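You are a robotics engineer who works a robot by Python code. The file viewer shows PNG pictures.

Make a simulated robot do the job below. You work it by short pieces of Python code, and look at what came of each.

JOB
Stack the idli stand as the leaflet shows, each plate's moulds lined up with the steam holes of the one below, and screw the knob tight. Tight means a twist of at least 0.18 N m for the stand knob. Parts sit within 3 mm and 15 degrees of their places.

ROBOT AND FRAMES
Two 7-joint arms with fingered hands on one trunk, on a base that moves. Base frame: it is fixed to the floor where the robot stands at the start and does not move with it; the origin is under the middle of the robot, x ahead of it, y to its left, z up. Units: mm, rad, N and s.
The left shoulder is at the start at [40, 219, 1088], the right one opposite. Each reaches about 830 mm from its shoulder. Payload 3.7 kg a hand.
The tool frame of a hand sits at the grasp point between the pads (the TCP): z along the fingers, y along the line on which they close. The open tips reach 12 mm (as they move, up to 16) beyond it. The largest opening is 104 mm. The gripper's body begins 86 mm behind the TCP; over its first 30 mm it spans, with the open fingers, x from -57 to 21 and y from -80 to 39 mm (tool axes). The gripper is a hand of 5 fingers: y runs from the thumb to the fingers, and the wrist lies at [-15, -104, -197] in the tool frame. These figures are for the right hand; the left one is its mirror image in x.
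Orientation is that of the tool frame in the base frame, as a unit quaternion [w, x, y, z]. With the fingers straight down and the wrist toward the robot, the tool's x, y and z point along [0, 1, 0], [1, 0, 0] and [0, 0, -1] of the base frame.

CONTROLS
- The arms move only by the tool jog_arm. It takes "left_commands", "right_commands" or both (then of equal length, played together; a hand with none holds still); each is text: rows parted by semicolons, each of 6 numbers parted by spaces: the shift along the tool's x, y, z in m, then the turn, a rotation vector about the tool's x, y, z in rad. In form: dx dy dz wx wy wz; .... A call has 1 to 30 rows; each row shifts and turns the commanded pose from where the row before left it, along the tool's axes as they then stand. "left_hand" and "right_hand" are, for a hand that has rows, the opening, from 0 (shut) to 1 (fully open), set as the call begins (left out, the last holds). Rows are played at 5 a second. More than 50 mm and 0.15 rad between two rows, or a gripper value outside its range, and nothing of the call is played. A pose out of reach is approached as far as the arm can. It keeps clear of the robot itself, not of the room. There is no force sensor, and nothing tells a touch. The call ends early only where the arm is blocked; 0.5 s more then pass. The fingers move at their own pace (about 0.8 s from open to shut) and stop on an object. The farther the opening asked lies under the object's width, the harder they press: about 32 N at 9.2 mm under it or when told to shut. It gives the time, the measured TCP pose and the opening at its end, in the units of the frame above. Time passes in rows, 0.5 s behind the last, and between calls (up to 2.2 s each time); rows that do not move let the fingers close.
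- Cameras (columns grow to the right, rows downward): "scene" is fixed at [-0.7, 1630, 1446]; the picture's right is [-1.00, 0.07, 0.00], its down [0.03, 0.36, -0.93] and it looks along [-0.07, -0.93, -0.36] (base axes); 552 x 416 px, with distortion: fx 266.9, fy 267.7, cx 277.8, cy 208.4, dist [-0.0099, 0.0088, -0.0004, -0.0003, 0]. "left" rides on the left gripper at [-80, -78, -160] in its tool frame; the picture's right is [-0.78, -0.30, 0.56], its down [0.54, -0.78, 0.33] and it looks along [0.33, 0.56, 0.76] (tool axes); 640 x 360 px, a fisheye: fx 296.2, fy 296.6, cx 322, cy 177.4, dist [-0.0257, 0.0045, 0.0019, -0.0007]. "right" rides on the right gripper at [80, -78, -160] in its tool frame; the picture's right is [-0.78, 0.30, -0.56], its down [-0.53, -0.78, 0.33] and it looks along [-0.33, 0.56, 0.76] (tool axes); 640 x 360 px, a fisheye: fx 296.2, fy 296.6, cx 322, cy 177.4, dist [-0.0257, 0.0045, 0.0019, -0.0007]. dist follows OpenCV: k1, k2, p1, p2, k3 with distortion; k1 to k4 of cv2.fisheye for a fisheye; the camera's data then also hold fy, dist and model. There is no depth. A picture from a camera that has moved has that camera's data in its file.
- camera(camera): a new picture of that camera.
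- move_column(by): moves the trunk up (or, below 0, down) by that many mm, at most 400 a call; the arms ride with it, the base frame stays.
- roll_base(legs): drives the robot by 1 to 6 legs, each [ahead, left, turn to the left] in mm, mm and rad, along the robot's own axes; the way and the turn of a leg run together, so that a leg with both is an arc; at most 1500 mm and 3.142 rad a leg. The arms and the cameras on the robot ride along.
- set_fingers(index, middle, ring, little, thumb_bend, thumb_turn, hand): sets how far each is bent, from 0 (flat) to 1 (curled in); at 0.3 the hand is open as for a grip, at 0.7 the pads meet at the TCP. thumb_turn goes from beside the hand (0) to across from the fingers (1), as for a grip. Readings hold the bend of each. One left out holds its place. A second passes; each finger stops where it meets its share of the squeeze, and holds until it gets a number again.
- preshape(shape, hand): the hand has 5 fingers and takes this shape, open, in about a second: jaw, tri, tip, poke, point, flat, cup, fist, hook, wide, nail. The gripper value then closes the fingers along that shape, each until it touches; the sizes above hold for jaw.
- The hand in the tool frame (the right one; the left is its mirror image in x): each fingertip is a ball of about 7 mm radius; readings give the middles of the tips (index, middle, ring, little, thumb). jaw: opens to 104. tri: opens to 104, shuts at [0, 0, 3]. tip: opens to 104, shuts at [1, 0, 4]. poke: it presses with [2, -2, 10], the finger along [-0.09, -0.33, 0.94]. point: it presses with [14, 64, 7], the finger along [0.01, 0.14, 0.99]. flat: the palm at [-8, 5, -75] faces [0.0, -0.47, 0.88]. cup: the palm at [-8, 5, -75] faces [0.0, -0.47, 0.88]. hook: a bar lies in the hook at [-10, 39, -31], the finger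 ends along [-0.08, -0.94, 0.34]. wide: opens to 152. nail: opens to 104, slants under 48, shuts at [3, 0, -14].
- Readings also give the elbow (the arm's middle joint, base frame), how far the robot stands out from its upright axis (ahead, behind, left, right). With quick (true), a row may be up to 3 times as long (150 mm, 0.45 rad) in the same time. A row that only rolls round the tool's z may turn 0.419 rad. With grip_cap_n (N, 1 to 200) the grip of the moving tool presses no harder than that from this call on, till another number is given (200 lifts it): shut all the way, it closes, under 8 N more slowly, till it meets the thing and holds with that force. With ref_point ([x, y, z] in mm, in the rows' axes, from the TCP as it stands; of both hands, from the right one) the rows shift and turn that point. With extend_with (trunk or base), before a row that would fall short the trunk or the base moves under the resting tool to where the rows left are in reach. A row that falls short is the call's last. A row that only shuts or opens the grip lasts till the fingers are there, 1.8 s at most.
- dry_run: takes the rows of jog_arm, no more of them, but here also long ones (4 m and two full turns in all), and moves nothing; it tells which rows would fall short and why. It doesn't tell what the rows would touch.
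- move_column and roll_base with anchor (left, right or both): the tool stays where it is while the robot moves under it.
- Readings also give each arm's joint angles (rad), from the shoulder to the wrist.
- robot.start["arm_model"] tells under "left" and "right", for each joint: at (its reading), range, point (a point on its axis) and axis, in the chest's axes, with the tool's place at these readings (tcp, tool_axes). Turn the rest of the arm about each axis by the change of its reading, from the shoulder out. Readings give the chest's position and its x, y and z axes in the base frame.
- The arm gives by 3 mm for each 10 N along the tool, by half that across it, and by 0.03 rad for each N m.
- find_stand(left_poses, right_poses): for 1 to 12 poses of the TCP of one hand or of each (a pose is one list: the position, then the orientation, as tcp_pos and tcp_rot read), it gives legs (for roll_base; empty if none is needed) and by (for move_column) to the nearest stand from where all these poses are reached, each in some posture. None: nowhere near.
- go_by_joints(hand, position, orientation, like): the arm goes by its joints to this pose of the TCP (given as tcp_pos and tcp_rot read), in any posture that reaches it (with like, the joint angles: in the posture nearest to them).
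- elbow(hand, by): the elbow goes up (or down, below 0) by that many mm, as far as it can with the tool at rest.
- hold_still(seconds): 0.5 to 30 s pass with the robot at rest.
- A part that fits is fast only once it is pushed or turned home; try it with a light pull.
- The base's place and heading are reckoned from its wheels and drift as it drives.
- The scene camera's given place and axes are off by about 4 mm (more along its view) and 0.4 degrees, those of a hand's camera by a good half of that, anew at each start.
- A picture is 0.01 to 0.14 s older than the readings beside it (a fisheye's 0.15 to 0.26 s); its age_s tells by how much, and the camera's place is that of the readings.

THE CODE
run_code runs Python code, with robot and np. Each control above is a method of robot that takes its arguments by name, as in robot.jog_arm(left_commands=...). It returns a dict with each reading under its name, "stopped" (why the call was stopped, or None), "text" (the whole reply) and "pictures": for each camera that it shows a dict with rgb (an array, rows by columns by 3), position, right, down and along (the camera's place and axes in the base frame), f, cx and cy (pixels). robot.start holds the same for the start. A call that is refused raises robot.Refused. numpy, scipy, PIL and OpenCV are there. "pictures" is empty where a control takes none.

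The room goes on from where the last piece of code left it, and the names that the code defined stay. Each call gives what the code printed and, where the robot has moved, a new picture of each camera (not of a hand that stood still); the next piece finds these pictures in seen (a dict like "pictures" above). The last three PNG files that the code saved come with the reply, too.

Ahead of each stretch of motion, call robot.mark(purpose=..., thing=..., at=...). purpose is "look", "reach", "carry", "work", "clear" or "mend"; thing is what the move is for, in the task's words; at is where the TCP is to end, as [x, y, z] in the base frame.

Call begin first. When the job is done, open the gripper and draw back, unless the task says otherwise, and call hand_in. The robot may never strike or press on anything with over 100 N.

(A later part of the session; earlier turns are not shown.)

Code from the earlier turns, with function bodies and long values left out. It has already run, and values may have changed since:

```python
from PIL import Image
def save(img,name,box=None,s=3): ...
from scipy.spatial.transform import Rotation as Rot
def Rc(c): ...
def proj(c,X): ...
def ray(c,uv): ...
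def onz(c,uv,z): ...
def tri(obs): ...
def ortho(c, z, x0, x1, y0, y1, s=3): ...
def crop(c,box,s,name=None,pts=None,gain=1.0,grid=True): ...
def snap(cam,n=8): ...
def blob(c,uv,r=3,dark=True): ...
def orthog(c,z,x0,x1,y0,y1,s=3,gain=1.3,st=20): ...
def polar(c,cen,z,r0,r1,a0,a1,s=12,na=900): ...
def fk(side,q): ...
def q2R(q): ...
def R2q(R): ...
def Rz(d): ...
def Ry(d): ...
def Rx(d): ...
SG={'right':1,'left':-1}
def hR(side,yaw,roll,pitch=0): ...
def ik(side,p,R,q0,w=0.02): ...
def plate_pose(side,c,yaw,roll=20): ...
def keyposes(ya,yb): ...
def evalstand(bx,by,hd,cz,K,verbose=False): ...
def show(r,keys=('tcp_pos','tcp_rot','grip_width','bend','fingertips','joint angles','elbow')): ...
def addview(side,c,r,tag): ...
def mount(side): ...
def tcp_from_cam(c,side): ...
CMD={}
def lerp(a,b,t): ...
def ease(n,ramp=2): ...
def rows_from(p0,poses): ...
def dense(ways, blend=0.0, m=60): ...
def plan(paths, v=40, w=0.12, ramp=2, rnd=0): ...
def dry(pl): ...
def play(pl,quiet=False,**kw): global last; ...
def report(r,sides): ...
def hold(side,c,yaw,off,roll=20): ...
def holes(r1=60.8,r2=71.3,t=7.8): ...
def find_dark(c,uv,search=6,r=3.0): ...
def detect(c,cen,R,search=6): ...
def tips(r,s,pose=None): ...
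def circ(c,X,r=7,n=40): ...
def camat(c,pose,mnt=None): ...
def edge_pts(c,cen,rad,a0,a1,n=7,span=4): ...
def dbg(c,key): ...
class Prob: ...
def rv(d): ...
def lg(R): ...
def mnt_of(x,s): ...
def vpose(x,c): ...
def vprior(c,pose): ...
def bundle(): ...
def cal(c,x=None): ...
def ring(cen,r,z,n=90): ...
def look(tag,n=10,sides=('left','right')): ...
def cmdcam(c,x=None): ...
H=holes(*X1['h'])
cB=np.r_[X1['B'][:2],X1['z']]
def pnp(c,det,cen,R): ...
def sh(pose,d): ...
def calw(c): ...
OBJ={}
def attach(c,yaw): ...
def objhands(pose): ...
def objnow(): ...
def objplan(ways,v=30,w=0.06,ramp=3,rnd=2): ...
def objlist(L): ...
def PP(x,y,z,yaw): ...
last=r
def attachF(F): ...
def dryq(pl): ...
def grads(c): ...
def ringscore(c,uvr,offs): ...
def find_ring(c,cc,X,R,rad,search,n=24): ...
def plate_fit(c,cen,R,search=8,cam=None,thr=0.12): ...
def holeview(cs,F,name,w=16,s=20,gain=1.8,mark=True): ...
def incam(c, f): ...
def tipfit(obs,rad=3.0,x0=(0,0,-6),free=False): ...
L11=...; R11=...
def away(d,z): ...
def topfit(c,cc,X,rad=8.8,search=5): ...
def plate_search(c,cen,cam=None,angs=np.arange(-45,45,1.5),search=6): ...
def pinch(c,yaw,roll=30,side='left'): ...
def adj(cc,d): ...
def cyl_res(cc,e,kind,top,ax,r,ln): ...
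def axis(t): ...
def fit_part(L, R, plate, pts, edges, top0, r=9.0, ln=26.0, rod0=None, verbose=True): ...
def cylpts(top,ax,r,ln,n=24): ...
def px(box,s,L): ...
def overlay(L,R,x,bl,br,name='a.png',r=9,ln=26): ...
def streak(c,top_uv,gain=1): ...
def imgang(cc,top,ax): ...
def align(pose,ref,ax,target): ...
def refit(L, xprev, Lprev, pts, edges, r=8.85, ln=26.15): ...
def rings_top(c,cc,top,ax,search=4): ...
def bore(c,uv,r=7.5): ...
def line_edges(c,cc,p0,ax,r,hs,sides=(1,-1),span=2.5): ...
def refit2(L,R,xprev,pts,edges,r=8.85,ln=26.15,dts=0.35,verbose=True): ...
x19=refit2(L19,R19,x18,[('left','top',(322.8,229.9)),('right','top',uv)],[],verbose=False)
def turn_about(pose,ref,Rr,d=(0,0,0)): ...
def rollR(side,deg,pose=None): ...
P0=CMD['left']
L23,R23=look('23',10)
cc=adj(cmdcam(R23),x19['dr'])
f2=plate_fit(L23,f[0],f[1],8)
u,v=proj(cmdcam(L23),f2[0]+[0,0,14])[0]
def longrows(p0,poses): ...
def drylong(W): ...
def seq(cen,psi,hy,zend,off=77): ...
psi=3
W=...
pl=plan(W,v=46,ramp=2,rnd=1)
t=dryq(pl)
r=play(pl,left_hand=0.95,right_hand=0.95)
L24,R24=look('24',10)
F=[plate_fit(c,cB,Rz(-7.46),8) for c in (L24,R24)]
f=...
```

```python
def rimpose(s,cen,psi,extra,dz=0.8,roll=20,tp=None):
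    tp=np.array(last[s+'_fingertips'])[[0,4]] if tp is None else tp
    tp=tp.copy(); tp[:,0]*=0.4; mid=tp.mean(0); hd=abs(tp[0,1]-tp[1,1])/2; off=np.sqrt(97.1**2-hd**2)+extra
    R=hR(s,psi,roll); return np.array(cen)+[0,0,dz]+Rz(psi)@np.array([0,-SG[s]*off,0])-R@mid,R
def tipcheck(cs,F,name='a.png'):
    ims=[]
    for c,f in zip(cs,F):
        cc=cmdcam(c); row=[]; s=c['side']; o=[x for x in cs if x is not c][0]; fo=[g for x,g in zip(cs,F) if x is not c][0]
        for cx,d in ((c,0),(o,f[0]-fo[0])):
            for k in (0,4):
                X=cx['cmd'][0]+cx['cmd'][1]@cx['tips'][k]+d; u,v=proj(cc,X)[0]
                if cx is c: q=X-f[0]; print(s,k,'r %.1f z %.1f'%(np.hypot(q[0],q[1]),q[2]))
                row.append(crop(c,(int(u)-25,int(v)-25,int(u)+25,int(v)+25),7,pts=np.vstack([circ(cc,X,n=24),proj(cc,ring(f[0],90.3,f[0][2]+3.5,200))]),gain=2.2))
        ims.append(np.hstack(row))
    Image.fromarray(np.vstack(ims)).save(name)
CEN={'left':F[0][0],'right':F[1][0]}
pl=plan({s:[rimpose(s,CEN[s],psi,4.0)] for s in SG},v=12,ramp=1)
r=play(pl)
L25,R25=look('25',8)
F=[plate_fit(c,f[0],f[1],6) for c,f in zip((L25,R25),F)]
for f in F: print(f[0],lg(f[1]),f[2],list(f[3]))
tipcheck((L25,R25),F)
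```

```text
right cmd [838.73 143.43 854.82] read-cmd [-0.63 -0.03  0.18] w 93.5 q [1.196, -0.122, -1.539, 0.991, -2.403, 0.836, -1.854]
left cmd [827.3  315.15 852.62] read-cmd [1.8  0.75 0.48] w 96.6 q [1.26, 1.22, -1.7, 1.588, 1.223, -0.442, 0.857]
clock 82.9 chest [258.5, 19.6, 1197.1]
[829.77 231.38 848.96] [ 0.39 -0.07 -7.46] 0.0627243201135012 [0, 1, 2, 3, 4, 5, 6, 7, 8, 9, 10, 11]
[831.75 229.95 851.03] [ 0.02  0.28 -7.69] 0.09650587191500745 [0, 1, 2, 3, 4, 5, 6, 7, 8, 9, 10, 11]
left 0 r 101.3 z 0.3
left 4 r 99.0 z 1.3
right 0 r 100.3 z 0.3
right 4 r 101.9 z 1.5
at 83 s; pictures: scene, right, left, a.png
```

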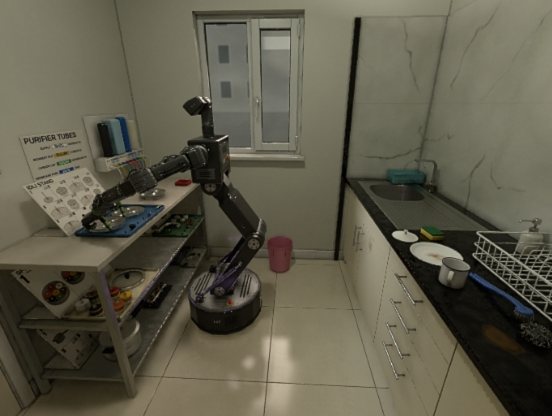

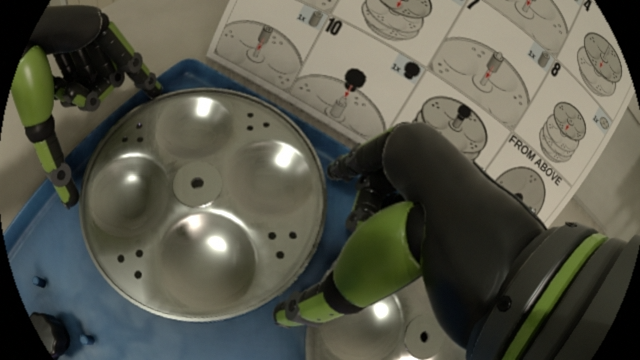

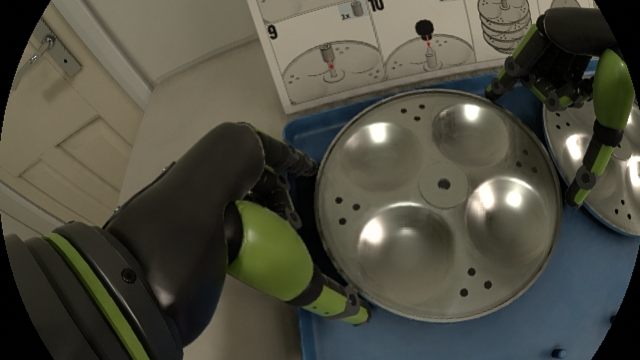

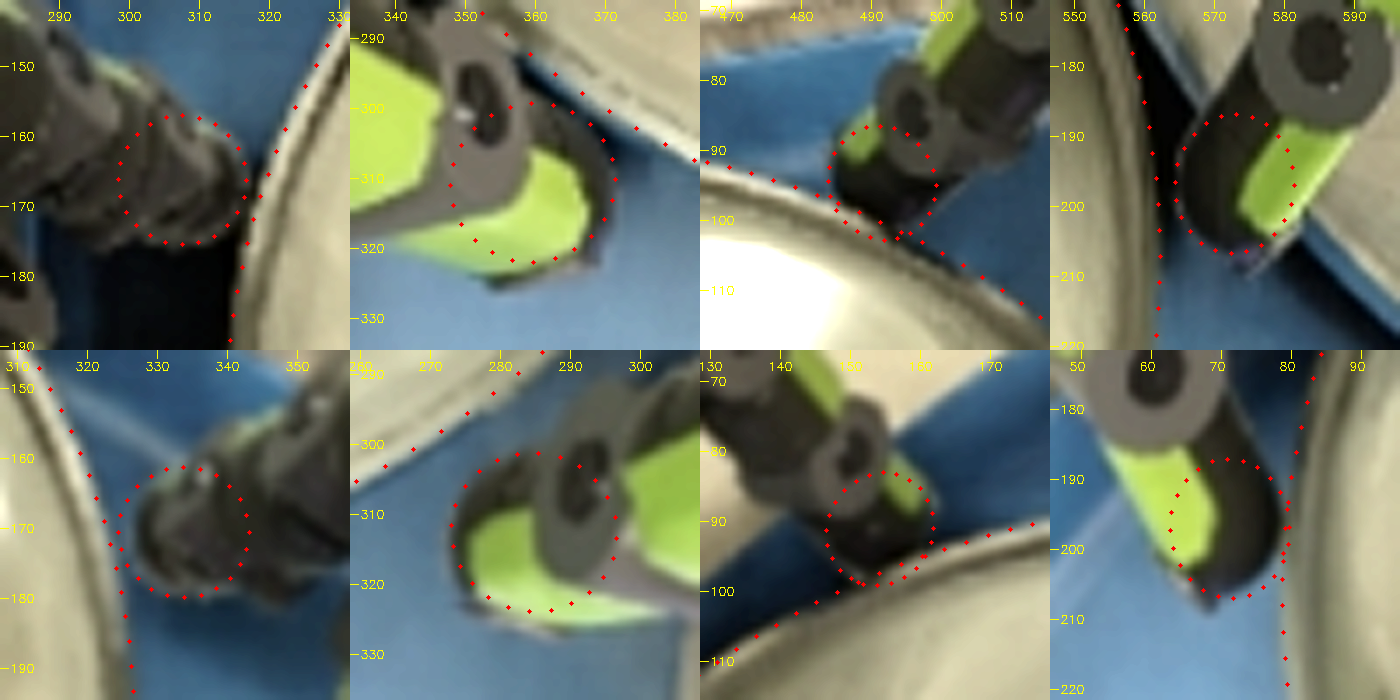

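```python
CEN={'left':F[0][0],'right':F[1][0]}
G={s:[rimpose(s,CEN[s],psi,e) for e in (1.5,-0.5,-2.5,-4,-4,-4)] for s in SG}
r=play(G,quiet=True); show(r,('grip_width','bend'))
robot.mark(purpose='carry',thing='idli plate',at=[737,-375,880])
r=play({s:[sh(G[s][-1],[0,0,z]) for z in (2,6,13,22,30,35)] for s in SG}); show(r,('grip_width','bend','fingertips'))
L26,R26=look('26',8)
F=[plate_fit(c,f[0]+[0,0,35],f[1],10) for c,f in zip((L26,R26),F)]
for f in F: print(f[0],lg(f[1]),f[2],list(f[3]))
```

```text
stopped None clock 84.3
  left grip_width 94.8
  left bend [0.32, 0.93, 0.95, 0.96, 0.35, 0.98]
  right grip_width 97.4
  right bend [0.3, 0.93, 0.95, 0.96, 0.35, 0.98]
  base [253.7, 15.7, -0.123] chest [258.6, 19.7, 1197.1]
right cmd [838.66 152.57 889.84] read-cmd [ 1.34 -2.87  1.06] w 95.5 q [1.255, -0.129, -1.517, 1.03, -2.363, 0.904, -1.848]
left cmd [825.89 307.27 887.66] read-cmd [ 2.01 -1.17  2.24] w 93.6 q [1.311, 1.253, -1.656, 1.665, 1.229, -0.541, 0.869]
clock 85.9 chest [258.7, 19.6, 1197.1]
stopped None clock 85.9
  left grip_width 93.6
  left bend [0.31, 0.93, 0.95, 0.96, 0.37, 0.98]
  left fingertips [[0.6, 56.9, 2.9], [9.0, -4.1, -47.2], [24.9, -6.7, -56.5], [35.3, -7.7, -62.0], [-0.3, -56.4, 2.4]]
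  right grip_width 95.5
  right bend [0.32, 0.93, 0.95, 0.96, 0.33, 0.98]
  right fingertips [[-0.2, 55.0, 2.7], [-8.7, -4.2, -47.0], [-25.5, -6.9, -54.5], [-36.1, -8.2, -61.1], [-0.3, -57.1, 2.2]]
  base [253.7, 15.7, -0.123] chest [258.7, 19.6, 1197.1]
[834.2  230.5  877.75] [-0.69 -2.89 -5.96] 0.26696935159054874 [0, 1, 2, 3, 4, 5, 7]
[829.97 229.82 890.34] [-3.54 -0.58 -6.66] 0.17075807752821492 [3, 4, 5, 8, 9]
at 86 s; pictures: scene, right, left
```

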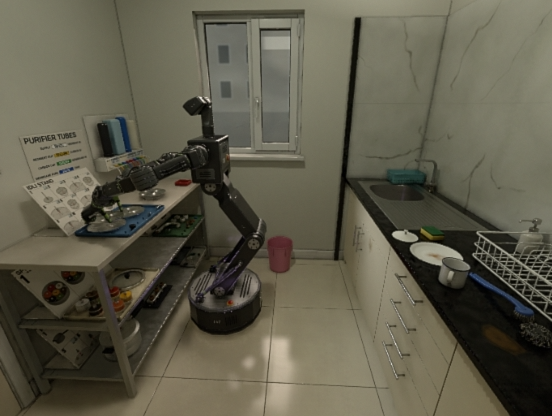

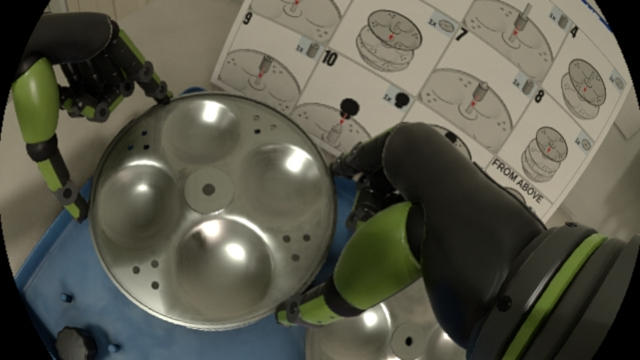

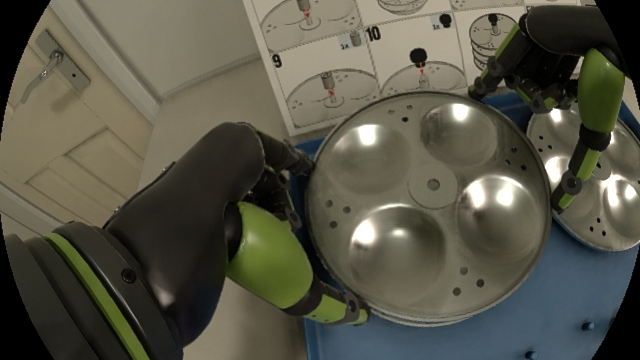

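```python
def plate_fit2(c,cen,R,search=10,cam=None,yaws=(-4,-2,0,2,4),tilts=((0,0),)):
    best=None
    for a in yaws:
        for t in tilts:
            try: f=plate_fit(c,cen,rv(np.r_[t,0])@Rz(a)@R,search,cam)
            except Exception as e: continue
            sc=len(f[3])-f[2]*5
            if best is None or sc>best[0]: best=(sc,f)
    f=best[1]
    try:
        g=plate_fit(c,f[0],f[1],2,cam)
        if len(g[3])-g[2]*5>best[0]: f=g
    except Exception: pass
    return f
def pf(F):
    for f in F: print(f[0],lg(f[1]),round(f[2],2),list(f[3]))
L26,R26=look('26',10)
F=[plate_fit2(c,cB+[0,0,35],Rz(-7.5)) for c in (L26,R26)]; pf(F)
def fitview(cs,F,name):
    ims=[]
    for c,f in zip(cs,F):
        cc=cmdcam(c); u,v=proj(cc,f[0])[0]; t=np.linspace(0,2*np.pi,60)
        P_=np.vstack([f[0]+H@f[1].T,f[0]+np.c_[90.3*np.cos(t),90.3*np.sin(t),3.5+0*t]@f[1].T])
        ims.append(crop(c,(max(0,int(u)-150),70,max(0,int(u)-150)+300,345),2.4 and 2,gain=1.8,pts=proj(cc,P_),grid=False))
    Image.fromarray(np.hstack(ims)).save(name)
fitview((L26,R26),F,'a.png')
```

```text
[831.68 229.91 882.67] [ 1.48 -1.15 -4.94] 0.11 [0, 1, 2, 3, 4, 5, 6, 7, 8, 10, 11]
[832.1  230.09 884.51] [ 0.66 -0.72 -5.18] 0.14 [0, 1, 3, 4, 5, 6, 7, 8, 9, 10, 11]
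at 86 s; pictures: a.png
```

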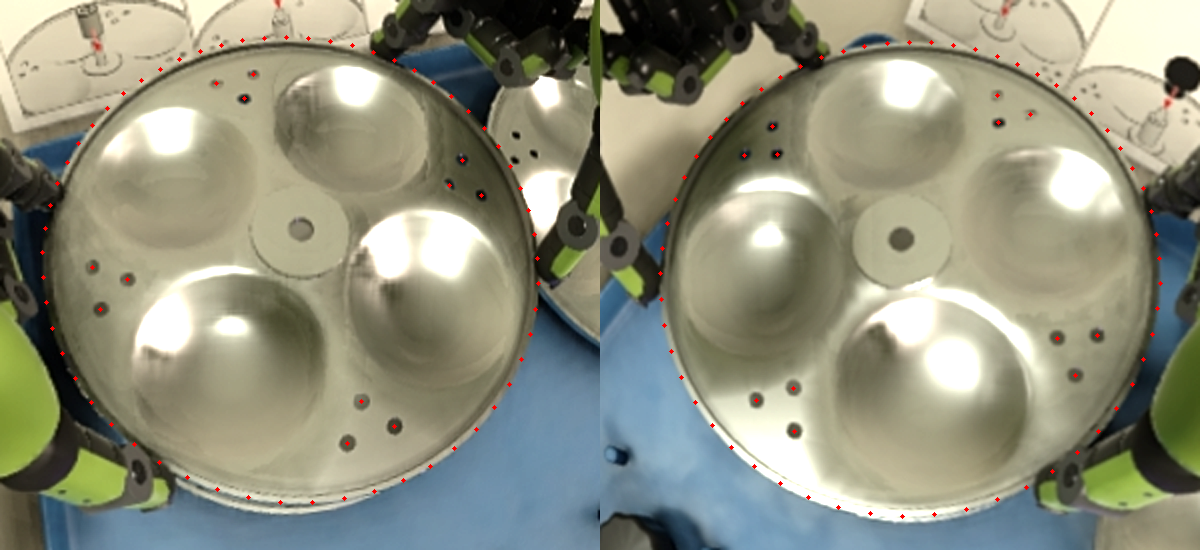

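```python
ey=Rz(psi)@np.array([0,1.,0]); T={s:sh(CMD[s],SG[s]*ey*1.5) for s in SG}
r=play({s:[T[s]]*5 for s in SG}); show(r,('grip_width','bend','fingertips'))
L27,R27=look('27',8)
F=[plate_fit2(c,f[0],f[1],yaws=(-2,0,2)) for c,f in zip((L27,R27),F)]; pf(F)
for c,f in zip((L27,R27),F):
    for k in (0,4):
        q=f[1].T@(c['cmd'][0]+c['cmd'][1]@c['tips'][k]-f[0]); print(c['side'],k,'r %.1f z %.1f'%(np.hypot(q[0],q[1]),q[2]))
```

```text
right cmd [838.58 154.07 889.84] read-cmd [-1.08 -0.87 -0.04] w 92.0 q [1.255, -0.134, -1.518, 1.028, -2.363, 0.902, -1.848]
left cmd [825.97 305.78 887.66] read-cmd [-0.87 -1.68  0.04] w 97.5 q [1.309, 1.251, -1.655, 1.667, 1.218, -0.541, 0.883]
clock 87.0 chest [258.5, 19.7, 1197.1]
stopped None clock 87.0
  left grip_width 97.5
  left bend [0.32, 0.93, 0.95, 0.96, 0.32, 0.97]
  left fingertips [[1.2, 56.3, 2.6], [9.0, -4.1, -47.2], [24.9, -6.7, -56.5], [35.3, -7.7, -62.0], [0.1, -57.5, 2.4]]
  right grip_width 92.0
  right bend [0.33, 0.93, 0.95, 0.96, 0.34, 0.97]
  right fingertips [[1.7, 56.2, 2.5], [-8.7, -4.2, -47.0], [-25.5, -6.9, -54.5], [-36.1, -8.2, -61.1], [0.8, -56.6, 2.0]]
  base [253.7, 15.7, -0.123] chest [258.5, 19.7, 1197.1]
[832.92 235.82 885.48] [-2.44 -0.12 -3.52] 0.17 [0, 3, 8, 10, 11]
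[826.88 224.69 881.06] [-0.58 -4.15 -6.27] 0.11 [2, 4, 5, 6, 8, 9]
left 0 r 88.1 z 2.4
left 4 r 92.3 z 2.8
right 0 r 94.3 z 1.2
right 4 r 84.8 z 9.4
at 87 s; pictures: scene, right, left
```

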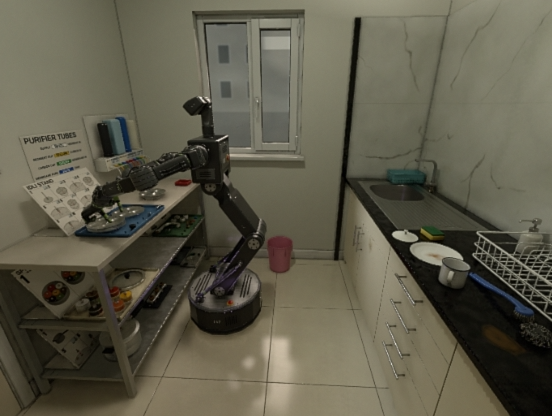

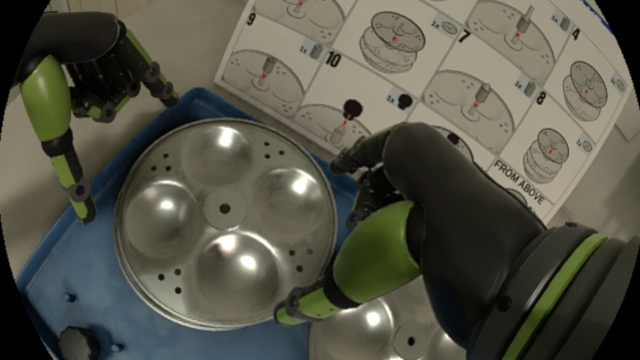

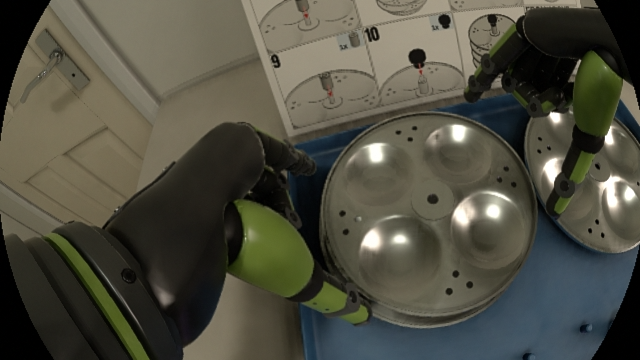

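```python
L27,R27=look('27',12)
F=[]
for c,uv in ((L27,(432.5,199.5)),(R27,(224.8,208.5))):
    X=onz(cmdcam(c),uv,854)[0]; print(X)
    F.append(plate_fit2(c,X,Rz(-6),yaws=(-6,-3,0,3,6),tilts=((0,0),(0,3),(3,0),(-3,0),(0,-3))))
pf(F)
Image.fromarray(np.hstack([crop(L27,(300,90,560,340),3,gain=1.8,pts=proj(cmdcam(L27),F[0][0]+H@F[0][1].T)),crop(R27,(95,95,355,345),3,gain=1.8,pts=proj(cmdcam(R27),F[1][0]+H@F[1][1].T))])).save('a.png')
```

```text
[833.59 225.91 854.  ]
[837.05 222.16 854.  ]
[835.6  224.56 848.95] [ 0.33 -0.06 -6.62] 0.08 [1, 2, 4, 5, 6, 7, 8, 9, 10, 11]
[837.84 223.03 850.86] [ 0.11  0.32 -6.85] 0.08 [0, 1, 2, 3, 4, 5, 6, 7, 8, 9, 10, 11]
at 90 s; pictures: a.png
```

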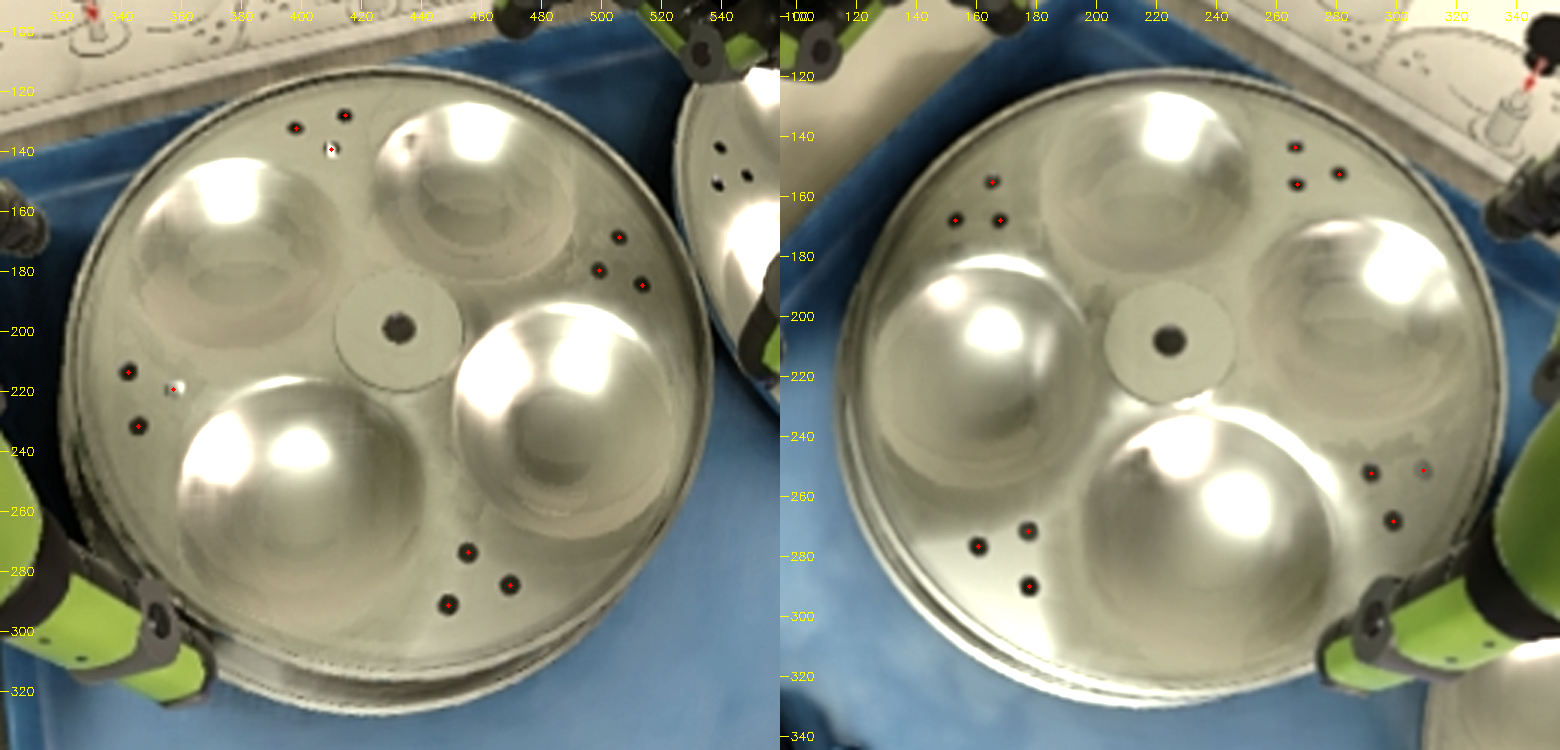

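```python
robot.mark(purpose='mend',thing='idli plate',at=rimpose('right',F[1][0],psi,0,-1.5)[0].round().tolist())
CEN={'left':F[0][0],'right':F[1][0]}
pl={s:[rimpose(s,CEN[s],psi,e,dz) for e,dz in ((0,31),(4,21),(4.5,10),(4,2),(3.5,-1.5),(3.5,-1.5))] for s in SG}
r=play(pl); show(r,('grip_width','bend','fingertips'))
L28,R28=look('28',8)
F=[plate_fit(c,f[0],f[1],6) for c,f in zip((L28,R28),F)]; pf(F)
tipcheck((L28,R28),F)
```

```text
right cmd [842.43 139.38 851.3 ] read-cmd [-0.83  1.42  0.9 ] w 91.9 q [1.197, -0.122, -1.55, 0.972, -2.389, 0.817, -1.864]
left cmd [831.86 307.27 849.88] read-cmd [ 1.34 -0.27  1.32] w 97.5 q [1.232, 1.196, -1.665, 1.578, 1.196, -0.454, 0.88]
clock 91.4 chest [258.6, 19.6, 1197.1]
stopped None clock 91.4
  left grip_width 97.5
  left bend [0.32, 0.93, 0.95, 0.96, 0.32, 0.97]
  left fingertips [[1.2, 56.3, 2.6], [9.0, -4.1, -47.2], [24.9, -6.7, -56.5], [35.3, -7.7, -62.0], [0.1, -57.5, 2.4]]
  right grip_width 91.9
  right bend [0.33, 0.93, 0.95, 0.96, 0.34, 0.97]
  right fingertips [[1.7, 56.2, 2.5], [-8.7, -4.2, -47.0], [-25.5, -6.9, -54.5], [-36.1, -8.2, -61.1], [0.8, -56.6, 2.0]]
  base [253.7, 15.7, -0.123] chest [258.6, 19.6, 1197.1]
[835.03 224.05 848.94] [ 0.55 -0.02 -6.63] 0.09 [0, 1, 2, 4, 5, 6, 7, 8, 9, 10, 11]
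[837.97 222.05 851.14] [ 0.12  0.37 -6.83] 0.12 [0, 1, 2, 3, 4, 5, 6, 7, 8, 9, 10, 11]
left 0 r 101.4 z -1.9
left 4 r 99.9 z -1.3
right 0 r 98.1 z -1.6
right 4 r 99.0 z -1.4
at 92 s; pictures: scene, right, left, a.png
```

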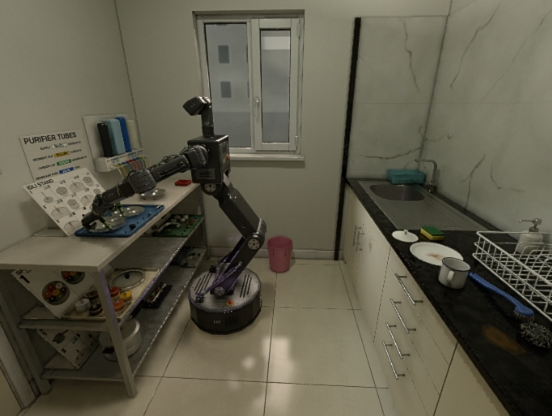

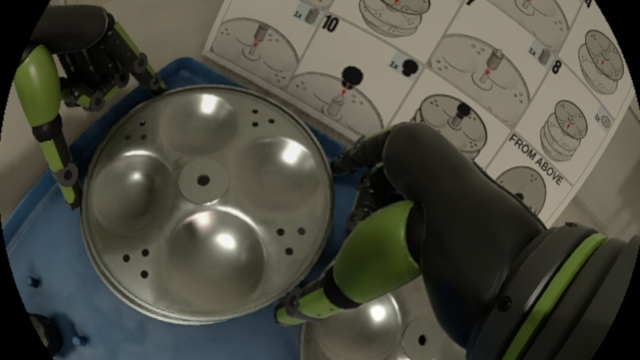

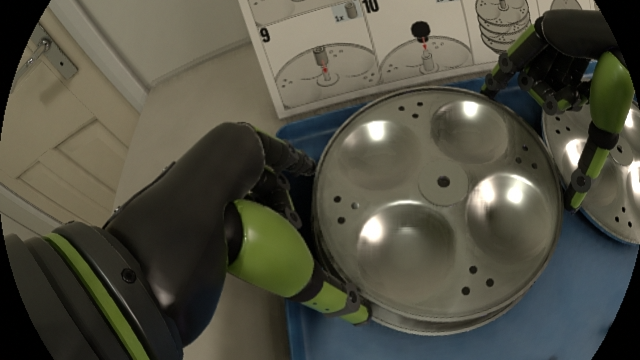

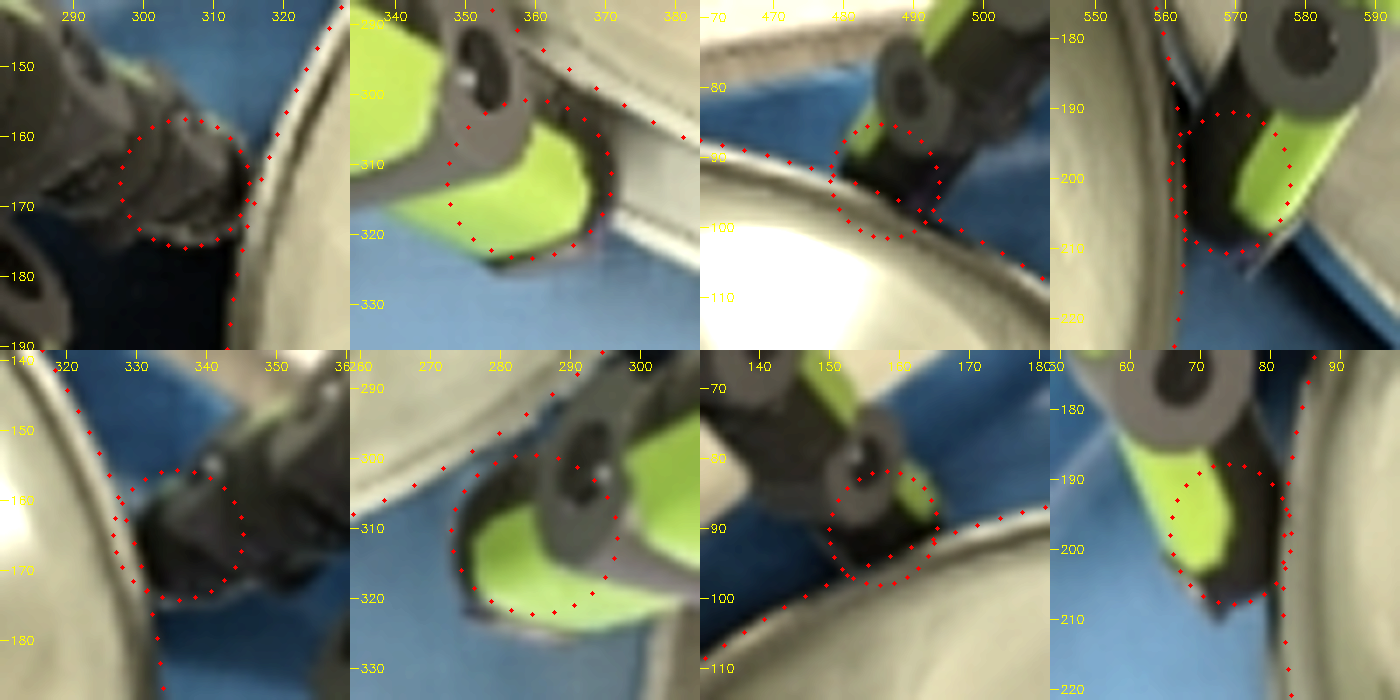

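```python
CEN={'left':F[0][0],'right':F[1][0]}
G={s:[rimpose(s,CEN[s],psi,e,-1.5) for e in (0.5,-1.5,-3,-4)] for s in SG}
r=play(G,quiet=True)
r=play({s:[G[s][-1]]*6+[sh(G[s][-1],[0,0,z]) for z in (2,6,11,15,15)] for s in SG},left_hand=0.91,right_hand=0.91,grip_cap_n=12); show(r,('grip_width','bend','fingertips'))
def holdcheck(tag,cen,R,**kw):
    L,R_=look(tag,8)
    F=[plate_fit2(c,cen[c['side']] if isinstance(cen,dict) else cen,R,**kw) for c in (L,R_)]; pf(F)
    for c,f in zip((L,R_),F):
        for k in (0,4):
            q=f[1].T@(c['cmd'][0]+c['cmd'][1]@c['tips'][k]-f[0]); print(c['side'],k,'r %.1f z %.1f'%(np.hypot(q[0],q[1]),q[2]),end='; ')
    print(); return L,R_,F
L29,R29,F=holdcheck('29',{s:CEN[s]+[0,0,15] for s in SG},Rz(-6))
```

```text
right cmd [842.16 145.88 866.58] read-cmd [-0.16 -2.18  1.12] w 93.5 q [1.223, -0.127, -1.541, 0.986, -2.37, 0.846, -1.864]
left cmd [831.69 299.27 864.88] read-cmd [ 1.01 -0.37  1.12] w 93.0 q [1.251, 1.206, -1.644, 1.62, 1.175, -0.503, 0.911]
clock 97.7 chest [258.6, 19.6, 1197.1]
stopped None clock 97.7
  left grip_width 93.0
  left bend [0.34, 0.94, 0.96, 0.97, 0.36, 0.99]
  left fingertips [[0.3, 50.8, 4.0], [9.6, -3.7, -48.0], [25.3, -6.6, -56.8], [36.5, -8.2, -63.3], [2.0, -52.6, 2.9]]
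  right grip_width 93.5
  right bend [0.32, 0.94, 0.96, 0.97, 0.36, 0.99]
  right fingertips [[-0.2, 55.7, 3.0], [-9.3, -4.6, -49.9], [-24.7, -7.5, -56.6], [-36.1, -8.2, -63.3], [-2.7, -52.7, 2.7]]
  base [253.7, 15.7, -0.123] chest [258.6, 19.6, 1197.1]
[834.23 221.21 864.74] [-0.3   1.67 -0.77] 0.1 [0, 1, 2, 3, 4, 5, 6, 7, 8, 9, 10, 11]
[835.74 222.41 866.69] [-0.45  1.88 -1.02] 0.09 [0, 1, 2, 3, 4, 5, 6, 7, 8, 9, 10, 11]
left 0 r 93.2 z -1.9; left 4 r 94.0 z -4.5; right 0 r 95.6 z -1.5; right 4 r 93.0 z -5.7;
at 98 s; pictures: scene, right, left
```

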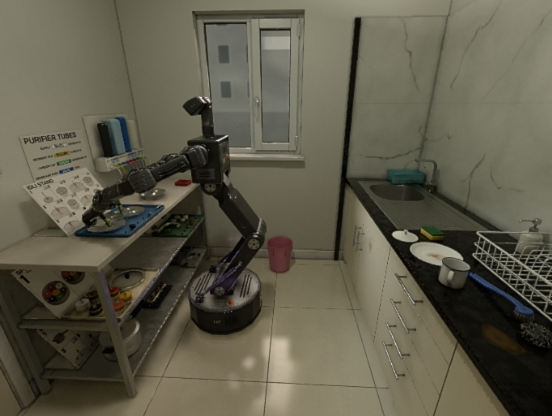

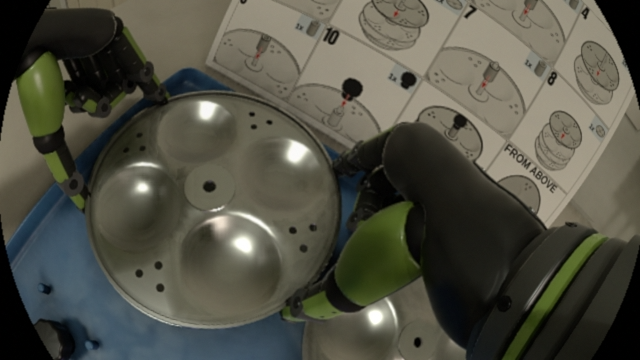

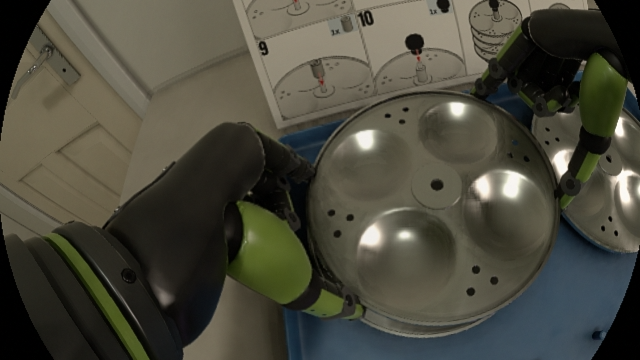

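```python
print(attachF(F))
YB=-39.1
def carry_ways(c0,y0,yb,rod):
    return [PP(c0[0]-4,c0[1]-8,c0[2]+40,y0),PP(805,40,975,y0+(yb-y0)*0.35),PP(787,-120,1006,y0+(yb-y0)*0.7),PP(rod[0],rod[1]+6,1006,yb),PP(rod[0],rod[1],996,yb),PP(rod[0],rod[1],986,yb)]
o=objnow(); RODP=np.array([773.0-0.35+0.7,-319.8+14.0])
ways=carry_ways(o[0],lg(o[1])[2],YB,RODP)
print(drylong(objlist(ways+[PP(*RODP,940,YB),PP(*RODP,872,YB)])))
pl=objplan(ways,v=36,w=0.06,ramp=4,rnd=1); t=dryq(pl); print(len(pl['left']),t)
print(np.array([p[0] for p in pl['right']])[-12:])
```

```text
(array([834.99, 221.81, 865.72]), array([-0.38,  1.77, -0.89]))
every row is in reach
21 every row is in reach
[[ 783.46  -83.85  985.15]
 [ 775.91 -117.16  991.78]
 [ 768.42 -150.29  998.41]
 [ 761.2  -183.38 1003.77]
 [ 755.17 -216.88 1006.21]
 [ 749.74 -250.57 1006.61]
 [ 744.44 -284.2  1006.61]
 [ 739.31 -315.98 1006.61]
 [ 735.16 -342.65 1006.47]
 [ 732.4  -360.47 1003.09]
 [ 732.01 -368.47  994.97]
 [ 732.01 -369.89  986.61]]
at 98 s; pictures: scene
```

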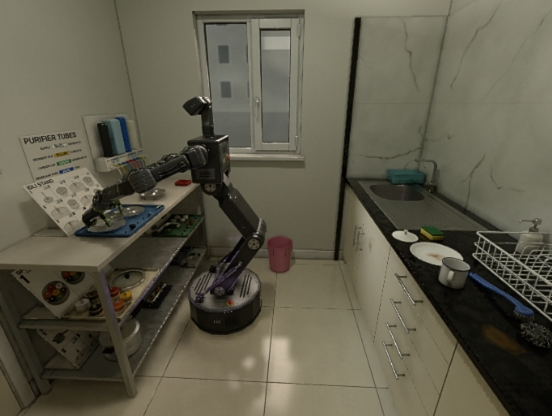

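```python
robot.mark(purpose='carry',thing='idli plate',at=[732,-370,878])
pl={s:p+[p[-1]] for s,p in pl.items()}
r=play(pl); show(r,('grip_width','fingertips'))
o=objnow(); L30,R30,F=holdcheck('30',o[0],o[1])
holeview((L30,R30),F,'a.png',w=13,s=26,gain=2.2)
```

```text
right cmd [ 732.01 -369.89  986.61] read-cmd [-3.01 -3.91  0.09] w 93.8 q [1.272, 1.309, -1.339, 2.004, -2.25, 1.033, -1.676]
left cmd [ 818.69 -242.9   985.55] read-cmd [ 0.51 -3.5   3.35] w 93.0 q [1.485, -0.106, -1.52, 0.89, 1.382, -0.819, 0.641]
clock 102.2 chest [258.8, 14.1, 1198.8]
stopped None clock 102.2
  left grip_width 93.0
  left fingertips [[1.0, 52.0, 4.7], [9.6, -3.7, -48.0], [25.3, -6.6, -56.8], [36.5, -8.2, -63.3], [2.0, -52.6, 2.9]]
  right grip_width 93.8
  right fingertips [[0.3, 56.1, 3.0], [-9.3, -4.6, -49.9], [-24.7, -7.5, -56.6], [-36.1, -8.2, -63.3], [-1.7, -54.6, 3.4]]
  base [253.7, 15.7, -0.123] chest [258.8, 14.1, 1198.8]
[ 772.94 -305.63  984.5 ] [  1.95   1.46 -38.62] 0.15 [0, 1, 2, 5, 8, 9, 10, 11]
[ 773.87 -306.19  987.13] [  1.21   1.45 -38.89] 0.2 [0, 1, 2, 3, 4, 5, 6, 7, 10, 11]
left 0 r 93.7 z -2.3; left 4 r 93.6 z -7.7; right 0 r 95.1 z 1.2; right 4 r 92.5 z -6.5;
at 102 s; pictures: scene, right, left, a.png
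```

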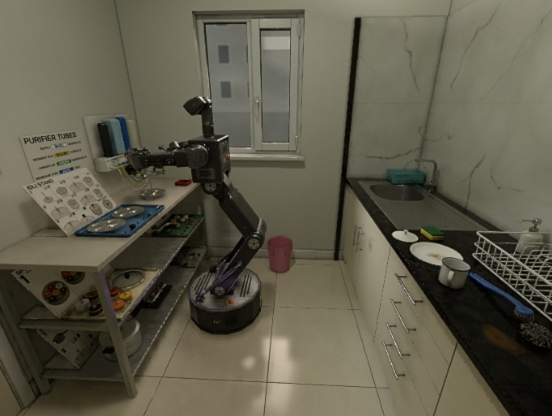

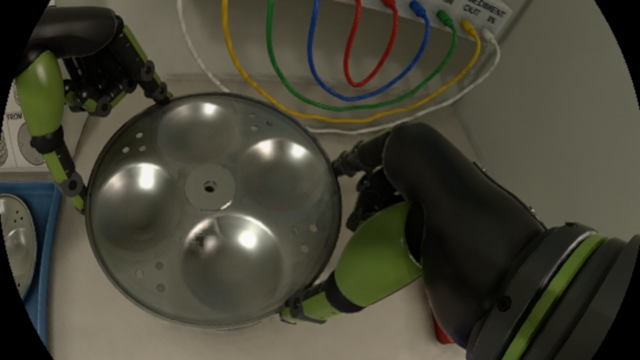

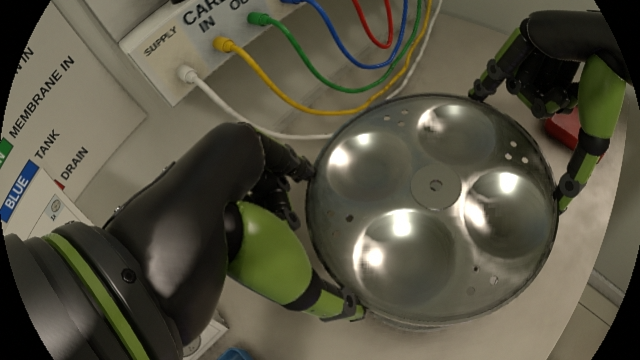

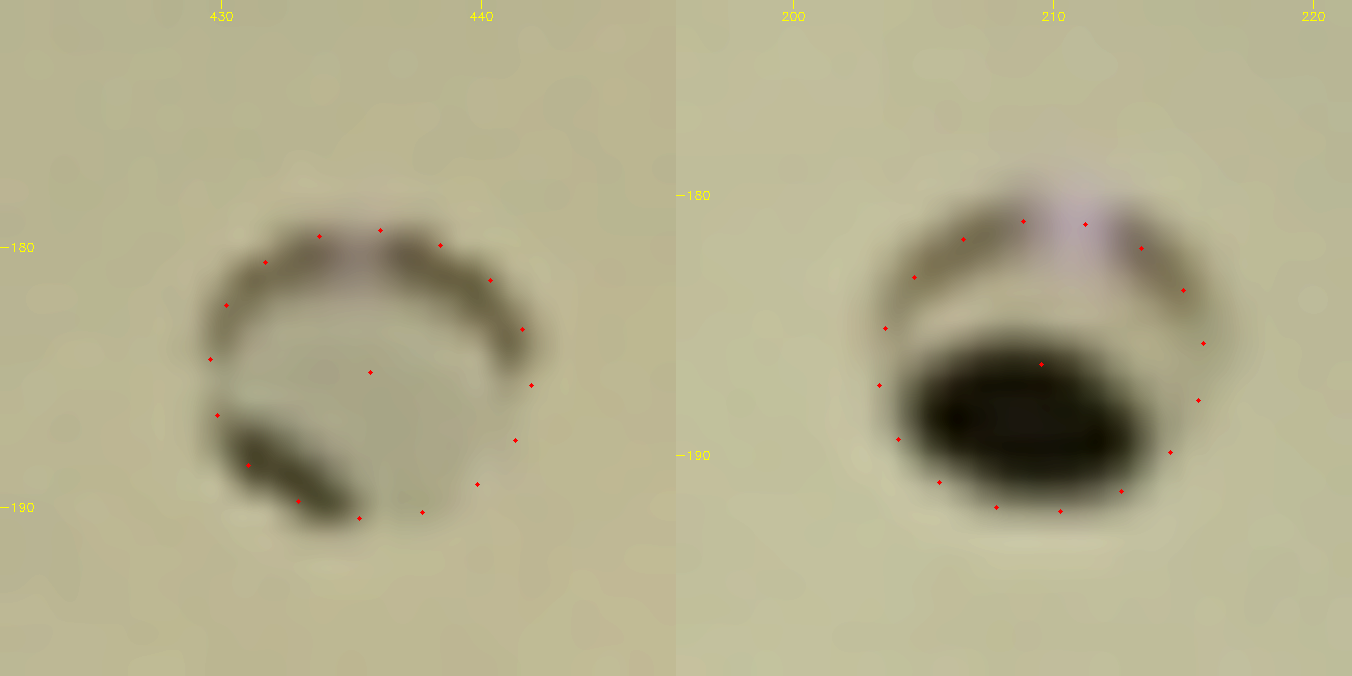

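```python
eL=edge_pts(L30,(430.3,192.0),5.2,-92,-30,7,span=1.3); eR=edge_pts(R30,(208.7,190.3),5.2,-150,-25,11,span=1.5)
obs=[(incam(L30,F[0]),eL),(incam(R30,F[1]),eR)]
t,e=tipfit(obs,3.8,(1,2,-5)); print(t,e)
print(attachF(F)); o=OBJ['pose']
tgt=(o[0]+[t[0],t[1],t[2]+3.6],Rz(YB))
r=play(objlist([lerp(o,tgt,0.5),tgt,tgt,tgt]))
L31,R31,F=holdcheck('31',tgt[0],tgt[1],yaws=(0,))
holeview((L31,R31),F,'a.png',w=13,s=26,gain=2.2)
```

```text
[ 3.11  0.99 -9.94] 0.17337591981166858
(array([ 773.41, -305.91,  985.81]), array([  1.58,   1.45, -38.75]))
right cmd [ 734.72 -368.6   981.83] read-cmd [-2.52 -4.5   1.17] w 93.7 q [1.26, 1.293, -1.347, 2.014, -2.318, 1.049, -1.639]
left cmd [ 822.18 -242.22  977.74] read-cmd [-0.68 -2.58  2.66] w 93.0 q [1.454, -0.082, -1.517, 0.909, 1.367, -0.761, 0.628]
clock 103.1 chest [258.7, 14.2, 1198.8]
[ 776.26 -304.66  977.52] [ -0.89   0.02 -39.  ] 0.15 [0, 1, 2, 3, 4, 7, 8, 9, 10, 11]
[ 777.13 -304.64  980.68] [ -1.39   0.03 -39.44] 0.21 [0, 2, 3, 4, 5, 6, 7, 10, 11]
left 0 r 93.5 z -0.3; left 4 r 93.6 z -5.1; right 0 r 95.6 z -0.2; right 4 r 92.8 z -7.5;
at 103 s; pictures: scene, right, left, a.png
```

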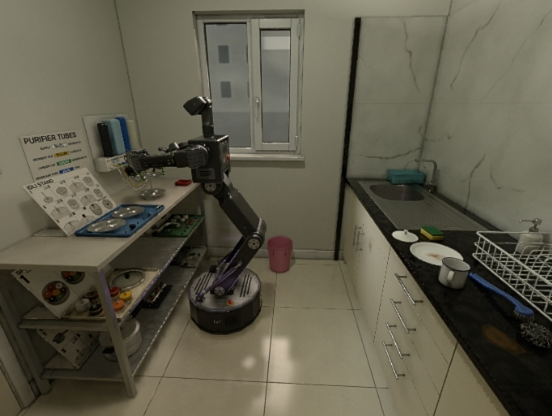

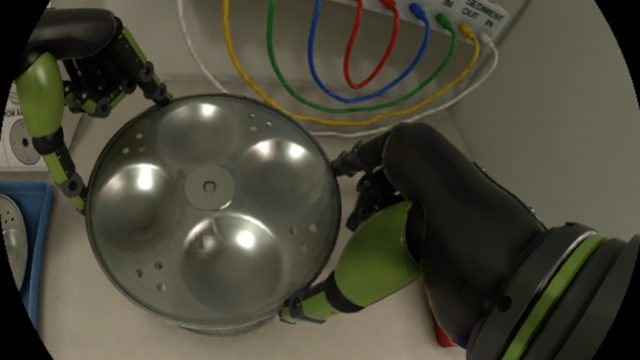

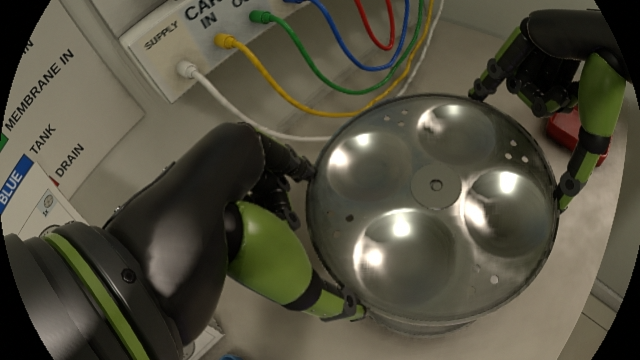

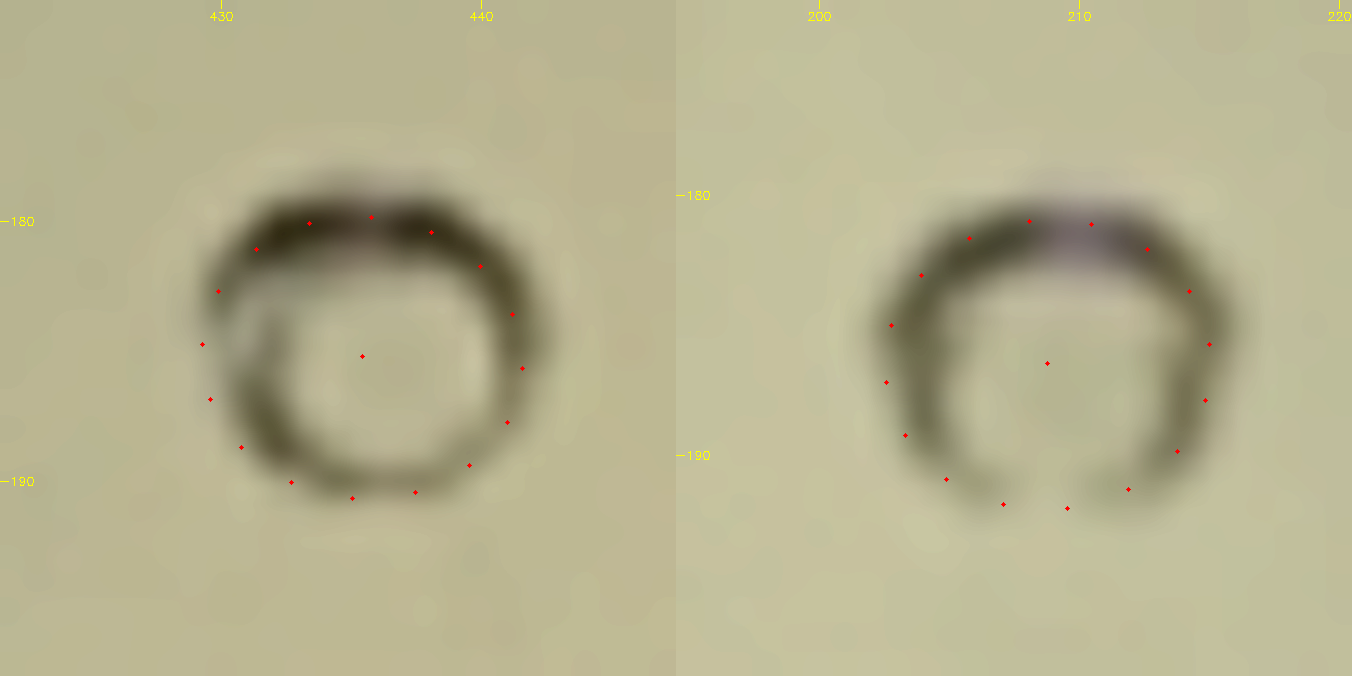

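```python
print(attachF(F)); o=OBJ['pose']
o2=(o[0]+[-0.1,-0.25,0],Rz(YB))
pl=objplan([sh(o2,[0,0,-8]),(np.r_[o2[0][:2],876.5],o2[1])],v=15,ramp=3,rnd=0); pl={s:p+[p[-1]] for s,p in pl.items()}
t=dryq(pl); print(len(pl['left']),t); assert t.startswith('every')
r=play(pl); show(r,('grip_width','fingertips'))
L32,R32,F=holdcheck('32',np.r_[o2[0][:2],878],o2[1],yaws=(0,))
```

```text
(array([ 776.7 , -304.65,  979.1 ]), array([ -1.14,   0.02, -39.22]))
11 every row is in reach
right cmd [ 734.74 -368.98  877.78] read-cmd [-1.04 -4.62  1.02] w 93.4 q [1.037, 1.227, -1.414, 1.895, -2.59, 0.836, -1.466]
left cmd [ 821.95 -242.36  876.59] read-cmd [ 1.45 -2.64  4.11] w 93.0 q [1.274, -0.155, -1.538, 0.735, 1.304, -0.628, 0.515]
clock 105.4 chest [258.4, 14.4, 1198.8]
stopped None clock 105.4
  left grip_width 93.0
  left fingertips [[0.7, 51.2, 3.8], [9.6, -3.7, -48.0], [25.3, -6.6, -56.8], [36.5, -8.2, -63.3], [2.0, -52.6, 2.9]]
  right grip_width 93.4
  right fingertips [[0.3, 56.1, 3.0], [-9.3, -4.6, -49.9], [-24.7, -7.5, -56.6], [-36.1, -8.2, -63.3], [-1.7, -54.6, 3.4]]
  base [253.7, 15.7, -0.123] chest [258.4, 14.4, 1198.8]
[ 775.83 -304.9   874.98] [  0.67   0.27 -38.67] 0.17 [0, 1, 2, 3, 4, 5, 6, 7, 8, 9, 10, 11]
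[ 776.72 -305.02  877.31] [  0.51   0.5  -38.94] 0.15 [0, 1, 2, 3, 6, 7, 8, 9, 10, 11]
left 0 r 93.3 z 0.4; left 4 r 93.6 z -6.0; right 0 r 95.5 z 2.1; right 4 r 92.5 z -6.5;
at 105 s; pictures: scene, right, left
```

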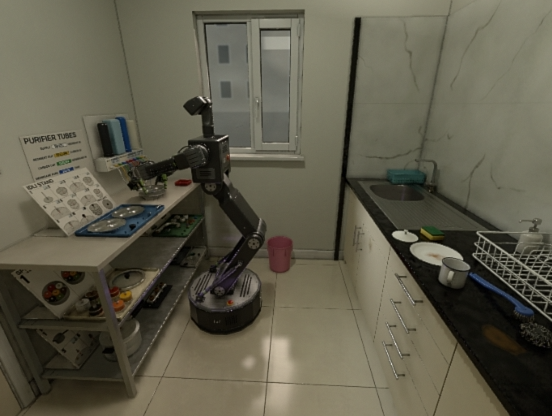

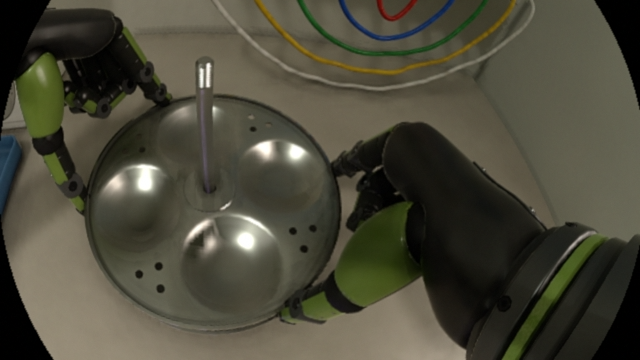

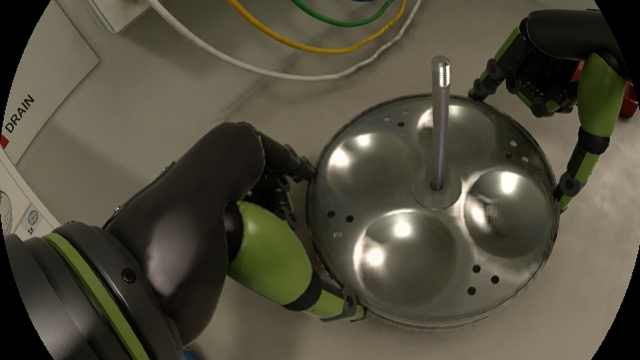

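```python
ims=[]
for c,f,b in ((L32,F[0],(420,45,465,105)),(R32,F[1],(182,45,227,105))):
    cc=incam(c,f); ims.append(crop(c,b,12,gain=1.4,pts=proj(cc,[[0,0,z] for z in range(85,111,5)]))); print(proj(cc,[[0,0,z] for z in range(85,111,5)]).T)
Image.fromarray(np.hstack(ims)).save('a.png')
# the same for plate 1, for reference
Fa=[plate_fit(c,np.array([774.5,-318,846]),Rz(2),8) for c in (L11,R11)]
for c,f in zip((L11,R11),Fa): print(proj(incam(c,f),[[0,0,z] for z in range(114,135,5)]).T)
```

```text
[[439.57 439.46 439.28 439.01 438.63 438.13]
 [ 87.18  78.55  69.52  60.08  50.21  39.92]]
[[204.51 204.54 204.66 204.87 205.18 205.61]
 [ 88.13  79.36  70.16  60.54  50.48  39.97]]
[[447.04 446.82 446.44 445.9  445.17]
 [ 37.54  26.28  14.54   2.32 -10.35]]
[[201.32 201.61 202.04 202.63 203.41]
 [ 39.6   28.54  17.02   5.02  -7.43]]
at 105 s; pictures: a.png
```

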